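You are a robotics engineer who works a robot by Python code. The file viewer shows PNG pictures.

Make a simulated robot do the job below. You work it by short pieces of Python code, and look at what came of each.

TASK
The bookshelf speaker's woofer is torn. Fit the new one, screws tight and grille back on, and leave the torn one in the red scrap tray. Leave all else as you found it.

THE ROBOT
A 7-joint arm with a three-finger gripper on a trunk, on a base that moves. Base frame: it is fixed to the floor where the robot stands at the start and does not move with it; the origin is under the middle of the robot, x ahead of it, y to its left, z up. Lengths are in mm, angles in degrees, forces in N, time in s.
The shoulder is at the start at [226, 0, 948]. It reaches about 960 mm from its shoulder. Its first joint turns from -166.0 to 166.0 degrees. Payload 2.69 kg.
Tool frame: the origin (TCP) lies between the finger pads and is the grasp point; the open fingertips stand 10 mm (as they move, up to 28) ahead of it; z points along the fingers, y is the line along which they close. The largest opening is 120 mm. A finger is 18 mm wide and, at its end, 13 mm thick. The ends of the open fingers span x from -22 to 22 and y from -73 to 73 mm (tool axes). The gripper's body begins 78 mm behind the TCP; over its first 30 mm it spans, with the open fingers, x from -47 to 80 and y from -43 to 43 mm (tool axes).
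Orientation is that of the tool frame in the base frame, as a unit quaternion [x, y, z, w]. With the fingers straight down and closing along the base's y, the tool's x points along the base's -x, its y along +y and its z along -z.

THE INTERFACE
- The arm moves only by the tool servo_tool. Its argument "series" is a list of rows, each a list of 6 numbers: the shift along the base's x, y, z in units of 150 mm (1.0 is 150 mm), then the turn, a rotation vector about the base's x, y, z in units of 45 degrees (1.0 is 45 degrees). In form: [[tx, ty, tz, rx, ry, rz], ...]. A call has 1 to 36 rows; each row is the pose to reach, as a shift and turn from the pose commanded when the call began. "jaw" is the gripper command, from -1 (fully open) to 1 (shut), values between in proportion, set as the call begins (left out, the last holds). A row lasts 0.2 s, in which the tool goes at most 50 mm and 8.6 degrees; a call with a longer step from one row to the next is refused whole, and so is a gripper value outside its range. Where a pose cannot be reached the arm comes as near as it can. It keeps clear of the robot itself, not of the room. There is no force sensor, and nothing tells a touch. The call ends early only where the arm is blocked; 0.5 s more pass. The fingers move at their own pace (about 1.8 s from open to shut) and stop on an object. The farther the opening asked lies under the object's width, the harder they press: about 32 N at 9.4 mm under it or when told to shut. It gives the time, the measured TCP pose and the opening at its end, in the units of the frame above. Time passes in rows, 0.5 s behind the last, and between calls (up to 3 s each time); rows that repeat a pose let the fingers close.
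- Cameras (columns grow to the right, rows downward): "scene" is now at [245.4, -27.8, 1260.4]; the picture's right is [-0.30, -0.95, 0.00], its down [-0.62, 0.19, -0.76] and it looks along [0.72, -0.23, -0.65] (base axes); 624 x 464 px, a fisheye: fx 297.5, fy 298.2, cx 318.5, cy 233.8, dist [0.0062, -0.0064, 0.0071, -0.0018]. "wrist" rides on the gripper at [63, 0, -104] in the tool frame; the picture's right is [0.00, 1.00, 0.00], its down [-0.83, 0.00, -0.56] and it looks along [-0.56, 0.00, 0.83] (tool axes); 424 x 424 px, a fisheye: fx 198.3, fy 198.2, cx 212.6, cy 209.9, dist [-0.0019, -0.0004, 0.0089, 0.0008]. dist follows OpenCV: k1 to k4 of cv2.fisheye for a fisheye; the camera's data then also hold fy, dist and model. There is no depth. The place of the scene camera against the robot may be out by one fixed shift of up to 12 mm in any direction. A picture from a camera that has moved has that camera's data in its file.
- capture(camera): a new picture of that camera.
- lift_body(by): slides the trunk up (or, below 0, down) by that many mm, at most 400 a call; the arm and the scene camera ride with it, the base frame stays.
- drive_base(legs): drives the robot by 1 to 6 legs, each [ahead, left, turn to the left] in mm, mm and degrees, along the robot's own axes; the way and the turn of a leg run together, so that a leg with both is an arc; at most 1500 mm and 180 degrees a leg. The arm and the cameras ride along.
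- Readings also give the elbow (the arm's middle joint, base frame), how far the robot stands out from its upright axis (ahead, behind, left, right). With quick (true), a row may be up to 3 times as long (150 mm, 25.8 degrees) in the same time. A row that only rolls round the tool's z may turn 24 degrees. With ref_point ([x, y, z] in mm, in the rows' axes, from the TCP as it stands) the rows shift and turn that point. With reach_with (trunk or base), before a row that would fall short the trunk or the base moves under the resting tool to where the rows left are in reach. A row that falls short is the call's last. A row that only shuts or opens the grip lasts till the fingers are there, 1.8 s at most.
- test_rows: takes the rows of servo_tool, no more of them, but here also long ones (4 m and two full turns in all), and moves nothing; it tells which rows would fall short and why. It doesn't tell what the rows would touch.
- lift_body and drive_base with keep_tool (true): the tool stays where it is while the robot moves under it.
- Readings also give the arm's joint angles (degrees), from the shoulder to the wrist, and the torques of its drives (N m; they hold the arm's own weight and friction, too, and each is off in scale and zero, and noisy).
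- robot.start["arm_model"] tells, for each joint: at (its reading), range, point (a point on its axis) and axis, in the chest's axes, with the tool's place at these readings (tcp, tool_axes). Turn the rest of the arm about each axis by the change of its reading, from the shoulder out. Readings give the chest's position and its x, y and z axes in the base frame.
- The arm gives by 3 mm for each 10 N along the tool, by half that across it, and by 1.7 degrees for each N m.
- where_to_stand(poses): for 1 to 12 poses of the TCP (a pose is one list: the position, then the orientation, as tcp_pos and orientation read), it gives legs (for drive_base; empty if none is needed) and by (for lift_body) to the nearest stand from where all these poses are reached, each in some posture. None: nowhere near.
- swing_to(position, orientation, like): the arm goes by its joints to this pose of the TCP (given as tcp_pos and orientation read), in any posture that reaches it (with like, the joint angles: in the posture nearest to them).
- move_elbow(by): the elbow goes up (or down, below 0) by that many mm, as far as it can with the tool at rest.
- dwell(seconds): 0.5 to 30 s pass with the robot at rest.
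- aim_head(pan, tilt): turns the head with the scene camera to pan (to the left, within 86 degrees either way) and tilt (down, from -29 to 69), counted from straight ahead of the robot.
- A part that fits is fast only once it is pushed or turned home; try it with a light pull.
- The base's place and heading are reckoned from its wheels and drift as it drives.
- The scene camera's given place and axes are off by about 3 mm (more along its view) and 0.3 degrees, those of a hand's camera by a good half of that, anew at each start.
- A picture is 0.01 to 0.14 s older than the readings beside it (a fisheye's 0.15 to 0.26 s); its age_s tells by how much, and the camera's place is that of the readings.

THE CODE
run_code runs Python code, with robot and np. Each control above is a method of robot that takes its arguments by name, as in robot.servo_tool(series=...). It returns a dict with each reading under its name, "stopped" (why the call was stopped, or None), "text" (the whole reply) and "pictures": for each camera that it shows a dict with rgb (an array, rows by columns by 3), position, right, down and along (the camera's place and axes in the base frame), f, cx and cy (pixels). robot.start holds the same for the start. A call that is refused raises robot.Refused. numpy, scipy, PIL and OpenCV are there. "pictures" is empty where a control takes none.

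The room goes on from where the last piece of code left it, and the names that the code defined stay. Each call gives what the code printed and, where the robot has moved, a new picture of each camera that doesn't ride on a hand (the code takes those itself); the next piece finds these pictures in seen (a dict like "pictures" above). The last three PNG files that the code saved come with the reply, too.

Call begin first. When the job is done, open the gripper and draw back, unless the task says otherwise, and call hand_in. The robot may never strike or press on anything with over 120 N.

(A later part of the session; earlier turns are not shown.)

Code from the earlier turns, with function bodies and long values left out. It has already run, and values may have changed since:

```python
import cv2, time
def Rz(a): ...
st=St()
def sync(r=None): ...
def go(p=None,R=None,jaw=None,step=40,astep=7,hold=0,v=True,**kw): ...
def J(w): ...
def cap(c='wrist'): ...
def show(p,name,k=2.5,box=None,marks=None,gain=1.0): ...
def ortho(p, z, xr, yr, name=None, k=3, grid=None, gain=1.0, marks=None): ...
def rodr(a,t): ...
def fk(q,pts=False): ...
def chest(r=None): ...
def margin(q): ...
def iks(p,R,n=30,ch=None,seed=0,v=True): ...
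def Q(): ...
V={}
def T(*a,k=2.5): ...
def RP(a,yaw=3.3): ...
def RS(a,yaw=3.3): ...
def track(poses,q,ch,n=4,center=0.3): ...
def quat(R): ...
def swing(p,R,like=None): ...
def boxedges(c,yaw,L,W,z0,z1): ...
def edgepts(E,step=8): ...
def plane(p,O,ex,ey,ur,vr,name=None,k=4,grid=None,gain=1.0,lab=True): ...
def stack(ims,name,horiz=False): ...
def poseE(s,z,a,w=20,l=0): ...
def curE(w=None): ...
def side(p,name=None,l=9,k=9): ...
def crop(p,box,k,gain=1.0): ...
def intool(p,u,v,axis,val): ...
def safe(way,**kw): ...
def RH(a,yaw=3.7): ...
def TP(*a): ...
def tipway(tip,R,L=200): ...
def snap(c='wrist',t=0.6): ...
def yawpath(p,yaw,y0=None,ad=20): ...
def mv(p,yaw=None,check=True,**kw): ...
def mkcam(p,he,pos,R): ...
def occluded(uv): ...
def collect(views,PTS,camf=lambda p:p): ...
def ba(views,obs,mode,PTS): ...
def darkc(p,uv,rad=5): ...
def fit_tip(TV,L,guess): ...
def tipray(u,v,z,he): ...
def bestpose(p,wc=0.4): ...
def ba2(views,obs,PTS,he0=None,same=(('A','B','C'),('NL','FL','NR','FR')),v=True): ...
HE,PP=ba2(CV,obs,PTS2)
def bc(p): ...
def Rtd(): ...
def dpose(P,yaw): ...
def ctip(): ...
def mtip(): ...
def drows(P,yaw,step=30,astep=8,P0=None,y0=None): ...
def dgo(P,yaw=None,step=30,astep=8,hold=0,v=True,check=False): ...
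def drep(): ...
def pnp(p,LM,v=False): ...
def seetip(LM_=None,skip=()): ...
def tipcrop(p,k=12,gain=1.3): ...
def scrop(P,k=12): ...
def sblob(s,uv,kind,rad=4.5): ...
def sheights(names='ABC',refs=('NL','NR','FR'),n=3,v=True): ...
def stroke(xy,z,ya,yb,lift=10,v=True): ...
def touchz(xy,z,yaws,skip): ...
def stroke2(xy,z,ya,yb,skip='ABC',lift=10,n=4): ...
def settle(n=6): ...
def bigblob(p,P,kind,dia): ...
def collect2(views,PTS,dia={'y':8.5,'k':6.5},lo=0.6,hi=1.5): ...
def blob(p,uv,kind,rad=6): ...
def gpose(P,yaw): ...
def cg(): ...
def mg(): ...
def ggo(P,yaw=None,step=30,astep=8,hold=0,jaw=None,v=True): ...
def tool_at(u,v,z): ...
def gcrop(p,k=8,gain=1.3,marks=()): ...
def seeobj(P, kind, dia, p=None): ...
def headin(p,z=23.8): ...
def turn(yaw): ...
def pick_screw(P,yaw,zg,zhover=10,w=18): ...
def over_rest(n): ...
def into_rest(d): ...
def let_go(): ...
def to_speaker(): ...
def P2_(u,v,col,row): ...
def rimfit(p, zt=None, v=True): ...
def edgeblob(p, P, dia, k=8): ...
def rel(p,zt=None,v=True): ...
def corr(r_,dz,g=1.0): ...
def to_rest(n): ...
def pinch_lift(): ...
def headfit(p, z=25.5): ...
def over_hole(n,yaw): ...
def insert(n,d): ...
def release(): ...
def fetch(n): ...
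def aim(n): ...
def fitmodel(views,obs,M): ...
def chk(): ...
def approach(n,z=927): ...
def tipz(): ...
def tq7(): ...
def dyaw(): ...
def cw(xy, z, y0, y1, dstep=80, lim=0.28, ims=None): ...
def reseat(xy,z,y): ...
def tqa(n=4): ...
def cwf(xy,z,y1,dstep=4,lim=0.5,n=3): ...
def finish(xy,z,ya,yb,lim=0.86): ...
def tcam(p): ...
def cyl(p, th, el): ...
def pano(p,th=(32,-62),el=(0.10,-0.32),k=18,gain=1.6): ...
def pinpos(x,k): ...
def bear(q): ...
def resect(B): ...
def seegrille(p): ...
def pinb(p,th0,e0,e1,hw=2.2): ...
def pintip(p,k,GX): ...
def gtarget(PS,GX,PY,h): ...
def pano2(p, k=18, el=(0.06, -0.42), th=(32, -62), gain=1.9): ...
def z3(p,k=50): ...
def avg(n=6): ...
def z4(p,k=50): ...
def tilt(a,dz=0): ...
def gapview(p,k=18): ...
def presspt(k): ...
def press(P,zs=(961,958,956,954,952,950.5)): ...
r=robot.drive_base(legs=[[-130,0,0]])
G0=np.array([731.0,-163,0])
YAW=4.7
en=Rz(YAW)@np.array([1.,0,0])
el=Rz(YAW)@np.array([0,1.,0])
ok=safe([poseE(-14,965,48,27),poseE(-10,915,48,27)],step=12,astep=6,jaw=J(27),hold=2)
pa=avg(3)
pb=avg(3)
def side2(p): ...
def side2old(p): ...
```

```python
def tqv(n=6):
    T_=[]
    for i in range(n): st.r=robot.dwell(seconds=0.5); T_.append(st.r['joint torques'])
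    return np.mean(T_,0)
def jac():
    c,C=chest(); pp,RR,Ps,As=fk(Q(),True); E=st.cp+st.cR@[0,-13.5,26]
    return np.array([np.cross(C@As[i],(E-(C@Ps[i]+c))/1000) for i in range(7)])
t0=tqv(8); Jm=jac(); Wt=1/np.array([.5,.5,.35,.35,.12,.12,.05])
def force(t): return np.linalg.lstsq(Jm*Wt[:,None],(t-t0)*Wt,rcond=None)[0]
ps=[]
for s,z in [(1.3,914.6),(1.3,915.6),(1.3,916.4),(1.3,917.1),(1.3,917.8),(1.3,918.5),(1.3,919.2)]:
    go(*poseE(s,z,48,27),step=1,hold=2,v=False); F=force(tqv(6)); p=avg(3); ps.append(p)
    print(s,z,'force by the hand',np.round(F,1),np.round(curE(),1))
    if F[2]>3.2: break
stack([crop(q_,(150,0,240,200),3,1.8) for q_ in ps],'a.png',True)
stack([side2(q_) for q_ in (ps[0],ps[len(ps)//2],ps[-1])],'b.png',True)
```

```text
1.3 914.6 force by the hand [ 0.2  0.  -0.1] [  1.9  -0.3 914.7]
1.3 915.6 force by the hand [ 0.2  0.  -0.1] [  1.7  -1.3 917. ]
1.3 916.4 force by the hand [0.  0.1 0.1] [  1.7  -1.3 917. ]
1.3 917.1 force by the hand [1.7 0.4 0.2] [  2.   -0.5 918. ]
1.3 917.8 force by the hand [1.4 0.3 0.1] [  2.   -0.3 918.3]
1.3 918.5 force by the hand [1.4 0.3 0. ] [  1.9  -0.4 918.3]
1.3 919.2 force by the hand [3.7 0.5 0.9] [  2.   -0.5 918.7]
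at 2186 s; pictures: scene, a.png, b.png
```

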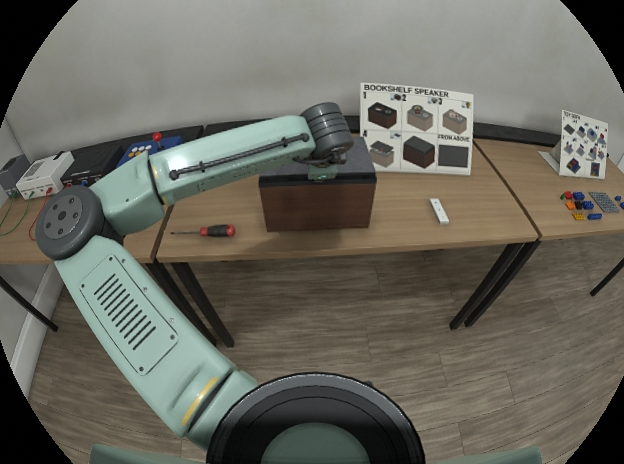

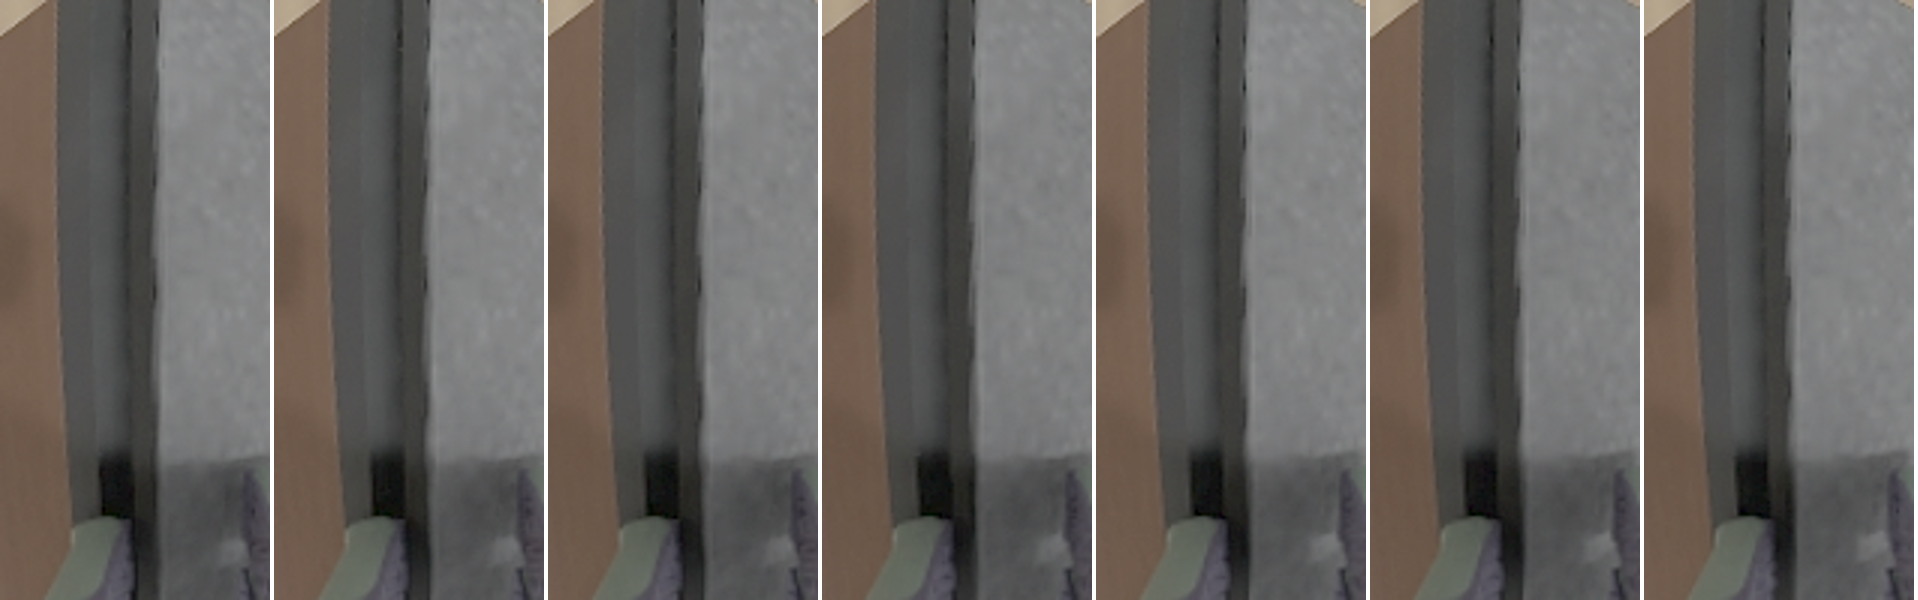

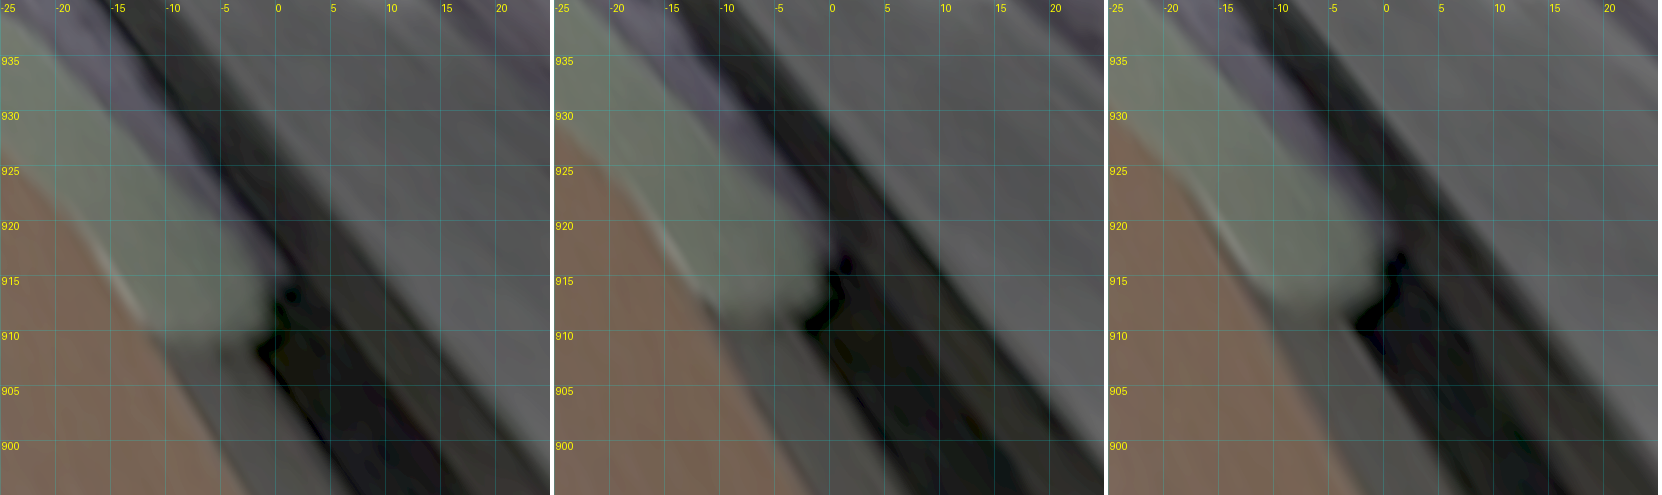

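```python
def edges2(p):
    # angles (in the section plane) of the cabinet's brown edge and the grille's top edge
    out=[]
    t=np.arange(-2,12,0.5); e=np.arange(-0.30,0.06,0.0005); a=cyl(p,t,e).astype(float); a=a/np.cos(0)
    res=[]
    for j,th in enumerate(t):
        col=a[:,j]; red=cv2.GaussianBlur((col[:,0]-col[:,2])[None],(0,0),6)[0]; g=cv2.GaussianBlur(col.mean(1)[None],(0,0),6)[0]
        i1=np.argmin(np.gradient(red)); i2=np.argmax(np.gradient(g))
        res.append([np.degrees(np.arctan(e[i]/np.cos(np.radians(th)))) for i in (i1,i2)])
    return np.median(res,0)
for q_ in ps:
    a,b=edges2(q_); print('%.2f %.2f d %.2f'%(a,b,b-a),end=' | ')
print()
go(*poseE(1.3,915,48,27),step=1,hold=1,v=False); go(*poseE(1.3,913.8,48,27),step=1,hold=1,v=False)
ps2=[]
for s,z in [(2.6,914.2),(2.6,915.4),(2.6,916.4),(2.6,917.4),(2.6,918.2),(2.6,919),(2.6,919.7)]:
    go(*poseE(s,z,48,27),step=1,hold=2,v=False); t=tqv(6); F=force(t); p=avg(3); ps2.append(p); a,b=edges2(p)
    print(s,z,'F',np.round(F,1),np.round(t-t0,2),np.round(curE(),1),'%.2f %.2f d %.2f'%(a,b,b-a))
    if F[2]>2.8 or np.linalg.norm(F)>9: break
stack([crop(q_,(150,0,240,200),3,1.8) for q_ in ps2],'a.png',True)
```

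```text
-11.78 -2.81 d 8.97 | -11.97 -3.09 d 8.87 | -11.96 -3.10 d 8.87 | -12.08 -3.32 d 8.76 | -12.19 -3.46 d 8.73 | -12.17 -3.46 d 8.71 | -12.38 -3.75 d 8.63 | 
2.6 914.2 F [ 1.  -0.3 -2.4] [ 0.23 -0.88  0.9  -0.06 -0.24  0.02 -0.  ] [  1.1  -1.4 915.3] -11.87 -2.91 d 8.96
2.6 915.4 F [3.  0.1 0.1] [ 0.12  0.37 -0.38 -1.11  0.53  0.21 -0.03] [  1.7  -1.4 915.9] -12.22 -3.41 d 8.82
2.6 916.4 F [4.7 0.4 1.2] [ 0.08  1.1  -0.91 -1.68  1.06  0.34 -0.02] [  2.   -1.2 916.3] -12.27 -3.48 d 8.79
2.6 917.4 F [5.  0.8 4. ] [ 0.12  2.16 -2.16 -2.24  1.55  0.4   0.01] [  2.1  -1.2 916.4] -12.39 -3.65 d 8.74
at 2205 s; pictures: scene, a.png
```

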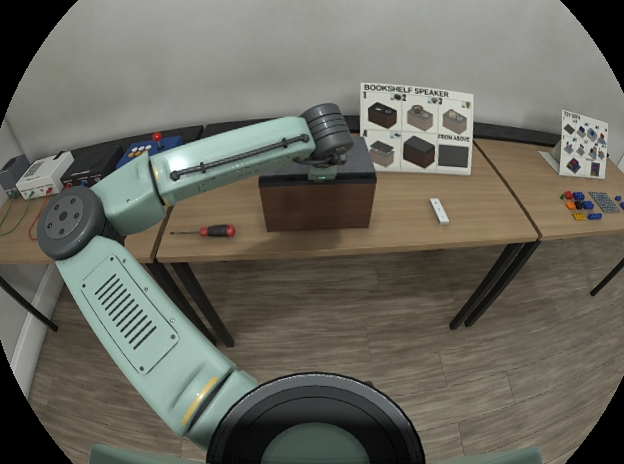

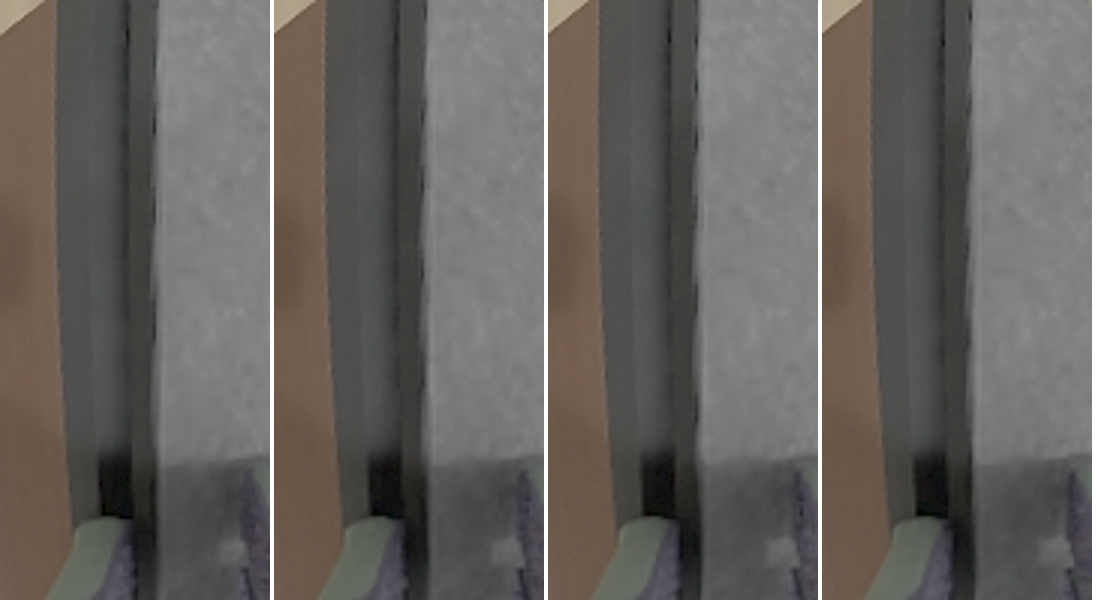

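```python
go(*poseE(1.3,915.2,48,27),step=1,hold=1,v=False); go(*poseE(-10,915,48,27),step=3,hold=1,v=False)
ok=safe([poseE(-14,965,48,27),([740,-170,1005],RS(90,4.4))],step=12,astep=6); print(ok,Q())
st.yaw=-85.6; go(jaw=1,v=False)
for k in ['NR','NL']:
    print(k,end=' '); p=press(presspt(k),zs=(957,954,951,948))
ok=mv([745,-170,1010],step=20) and safe([([740,-172,1010],RS(50,4.4)),([735,-173,995],RS(15,4.4)),([692,-175,968],RS(0,4.4)),([688,-175,935],RS(0,4.4)),([665,-177,925],RS(0,4.4))],step=20,astep=6,jaw=J(20),hold=2)
pa=avg(6); V['gap2']=pa
stack([gapview(V['g2']),gapview(pa)],'a.png'); print(bestpose(pa)[0])
```

```text
t=2211 tcp [ 741.3 -169.9 1006. ] err [1.3 0.1 1. ] aerr [0.07 0.25 0.22] w 26.8 stop None
True [ -39.3  108.3   81.4   76.1 -106.1 -102.4   46.8]
NR 957.0:z955.4 dt2 0.6 | 954.0:z954.4 dt2 -0.2 | 951.0:z954.3 dt2 -3.1 | 948.0:z954.4 dt2 -6.4
NL 957.0:z957.1 dt2 0.6 | 954.0:z955.4 dt2 -0.5 | 951.0:z954.9 dt2 -3.3 | 948.0:z954.4 dt2 -6.3
 t=2236 tcp [ 745.3 -170.5 1011.1] err [ 0.3 -0.5  1.1] aerr [0.08 0.08 0.22] w 0.0 stop None
 t=2240 tcp [ 666.6 -176.6  925.6] err [1.6 0.4 0.6] aerr [-0.11 -0.12  0.07] w 20.0 stop None
[ 665.99 -177.01  925.55]
at 2241 s; pictures: scene, a.png
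```

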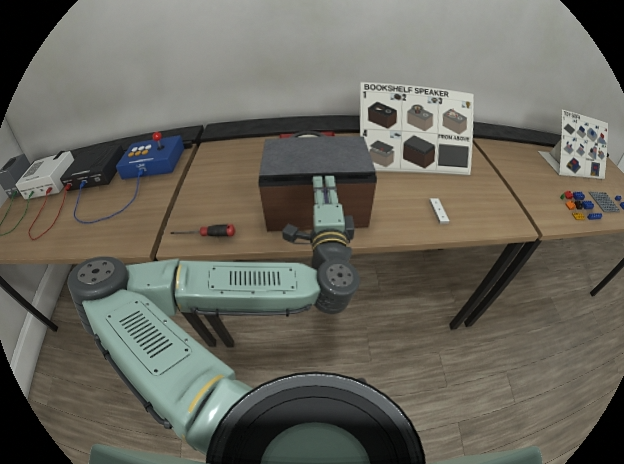

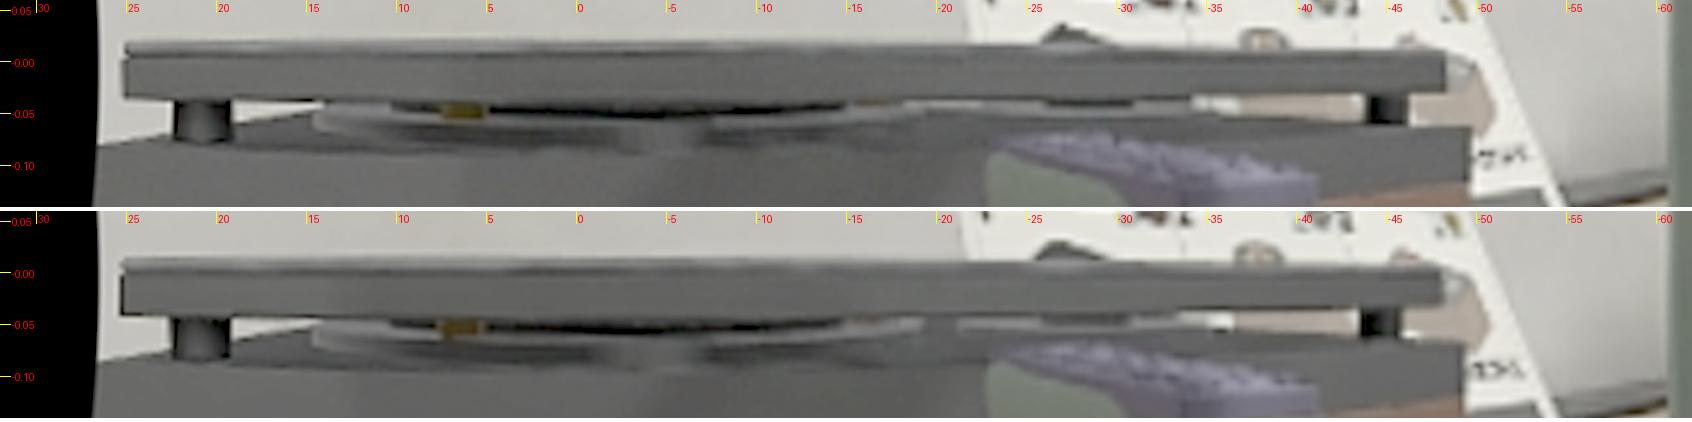

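```python
ok=safe([([688,-175,935],RS(0,4.4)),([692,-175,968],RS(0,4.4)),([735,-173,1000],RS(15,4.4)),([735,-172,1030],RS(50,4.4)),([720,-170,1060],RS(90,4.4))],step=20,astep=6); print(ok)
st.yaw=-85.6
go(jaw=-1,v=False)
ok=mv([760,-130,1080],-150,step=25,hold=1); pt_=snap(); show(pt_,'b.png',2.2)
ok=mv([560,-60,1090],-100,step=25,hold=1); print(ok,Q())
print(robot.start['head pan, tilt'],robot.start['robot x, y, heading'],robot.start['tcp_pos'])
r=robot.drive_base(legs=[[40,165,-1]]); sync(r); print(r['robot x, y, heading'],r['stopped'],st.cp,r['grip_width'])
pan,tilt_=robot.start['head pan, tilt']; r=robot.aim_head(pan=pan,tilt=tilt_); sync(r)
sc=cap('scene')
stack([crop(robot.start['pictures']['scene'],(0,40,624,340),2.4),crop(sc,(0,40,624,340),2.4)],'a.png')
```

```text
t=2245 tcp [ 719.  -170.2 1060.7] err [-1.  -0.2  0.7] aerr [ 0.15  0.33 -0.1 ] w 20.0 stop None
True
 t=2249 tcp [ 760.3 -130.4 1080.8] err [ 0.3 -0.4  0.8] aerr [ 0.03 -0.11  0.13] w 119.6 stop None
 t=2252 tcp [ 562.2  -60.7 1088.9] err [ 2.2 -0.7 -1.1] aerr [ 0.24 -0.1   0.18] w 119.6 stop None
True [ -73.6  114.1   63.5  103.4 -120.8 -107.6   60.6]
[-17.3, 40.7] [2.1, -2.2, -0.2] [569.1, -77.2, 1040.6]
[-21.4, -19.0, 0.4] None [ 601.5   93.2 1089.6] 119.6
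at 2255 s; pictures: scene, b.png, a.png
```

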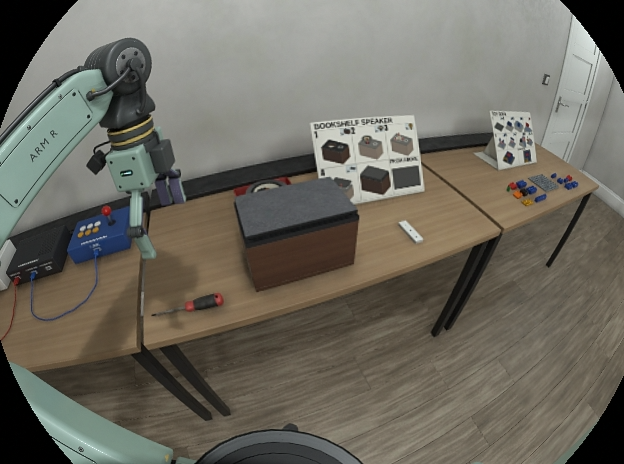

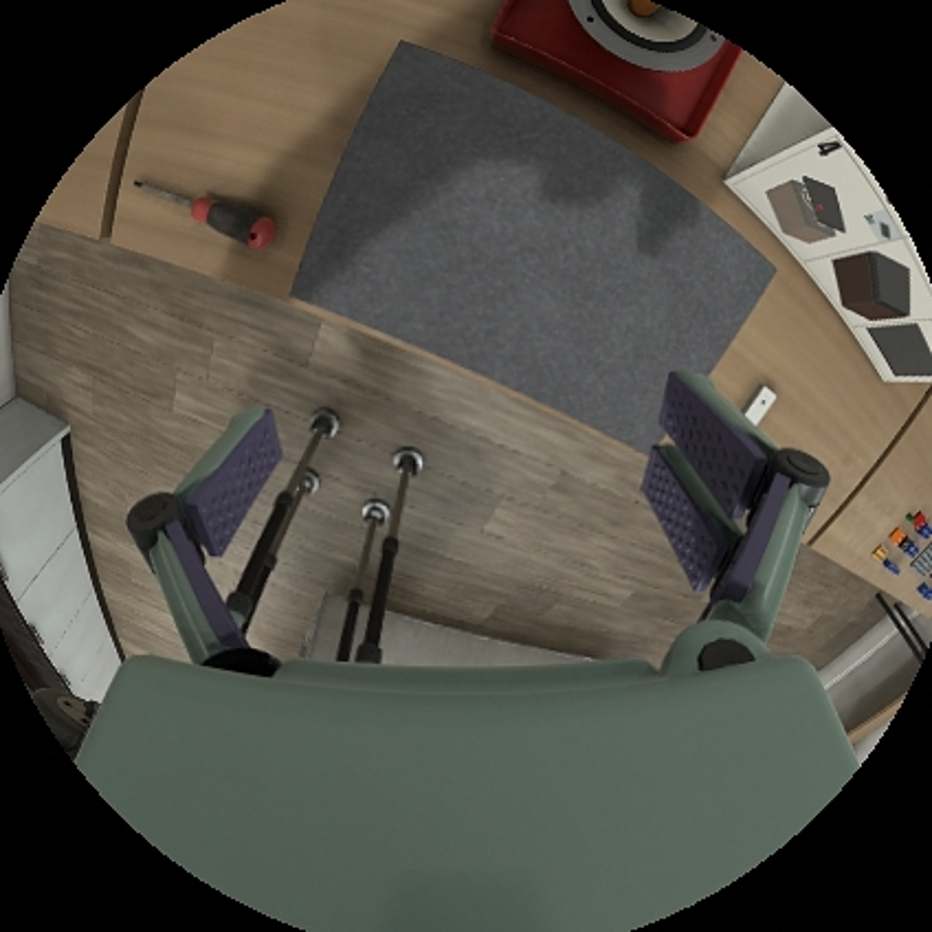

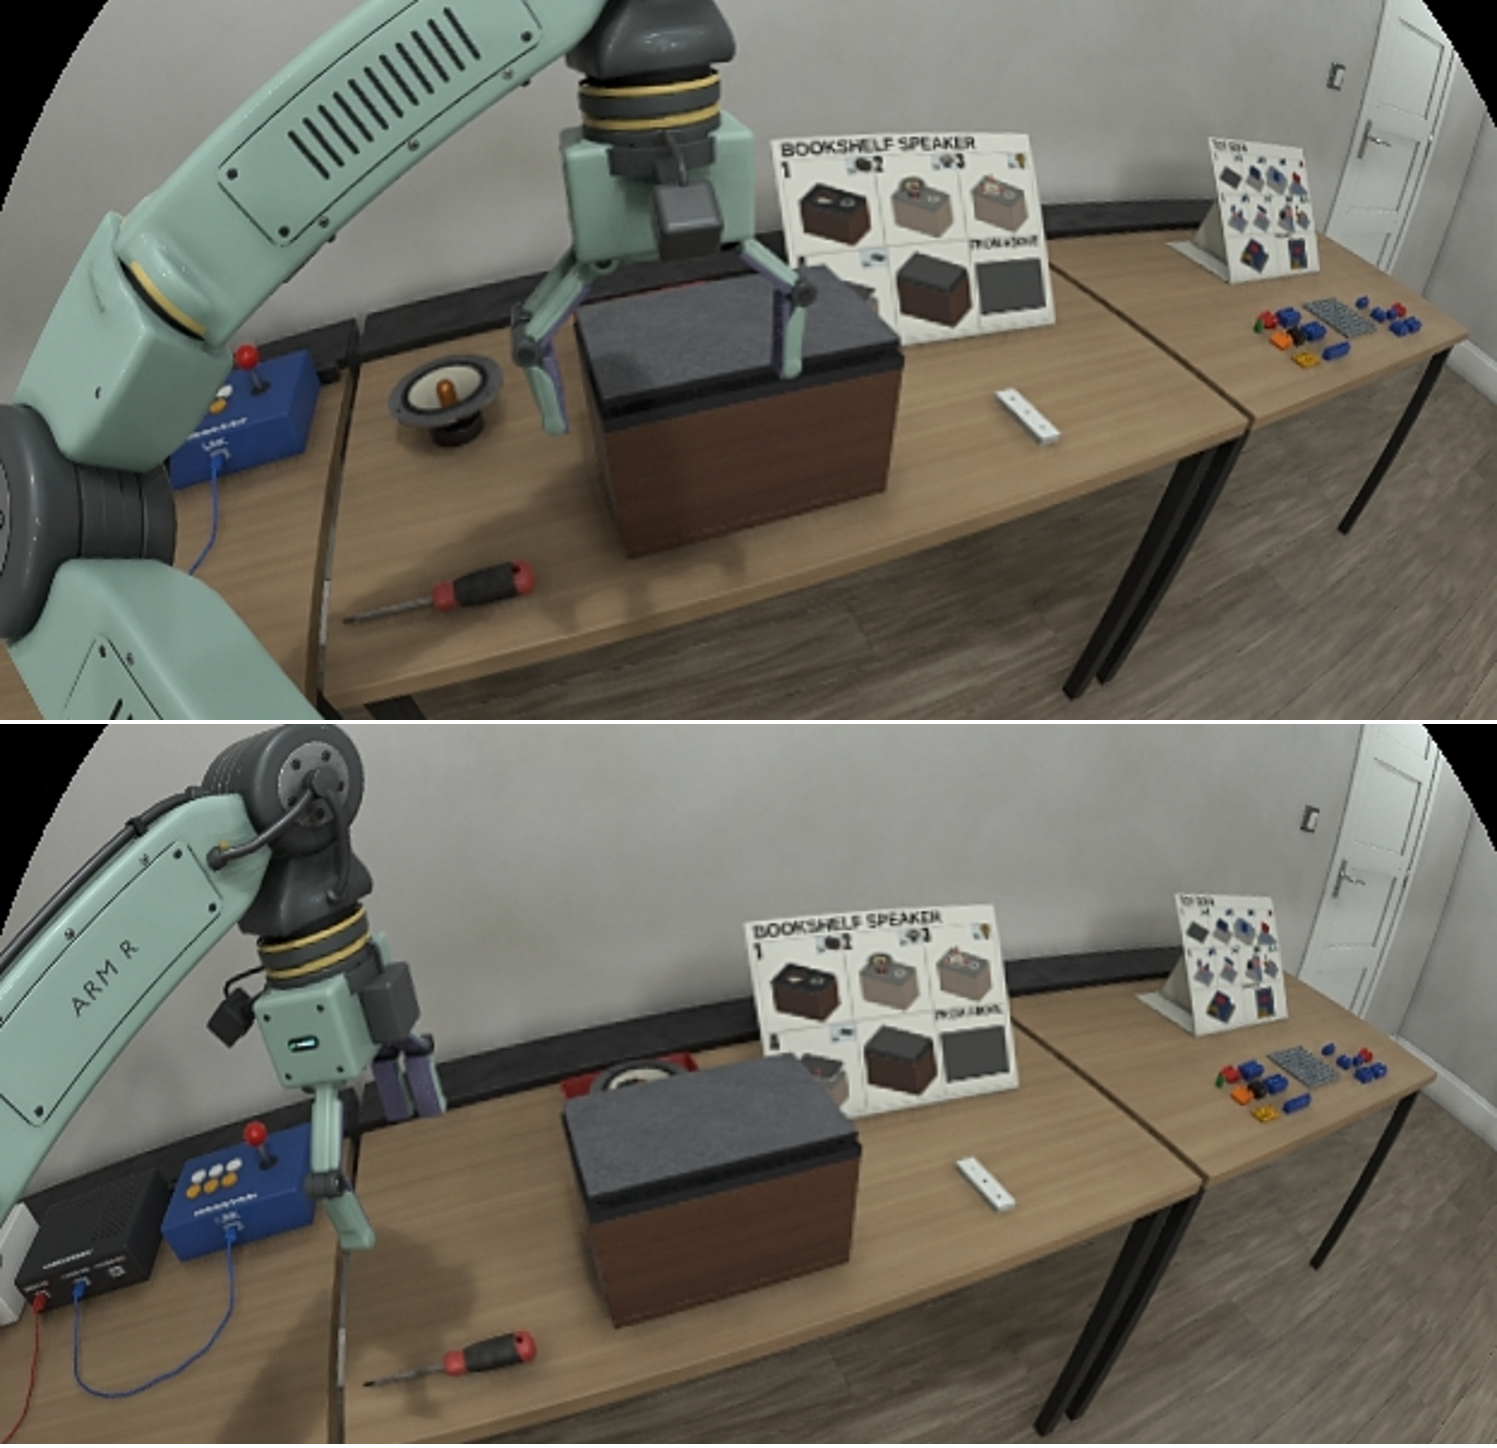

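Request:
hand_in()

```text
Handed in.
```

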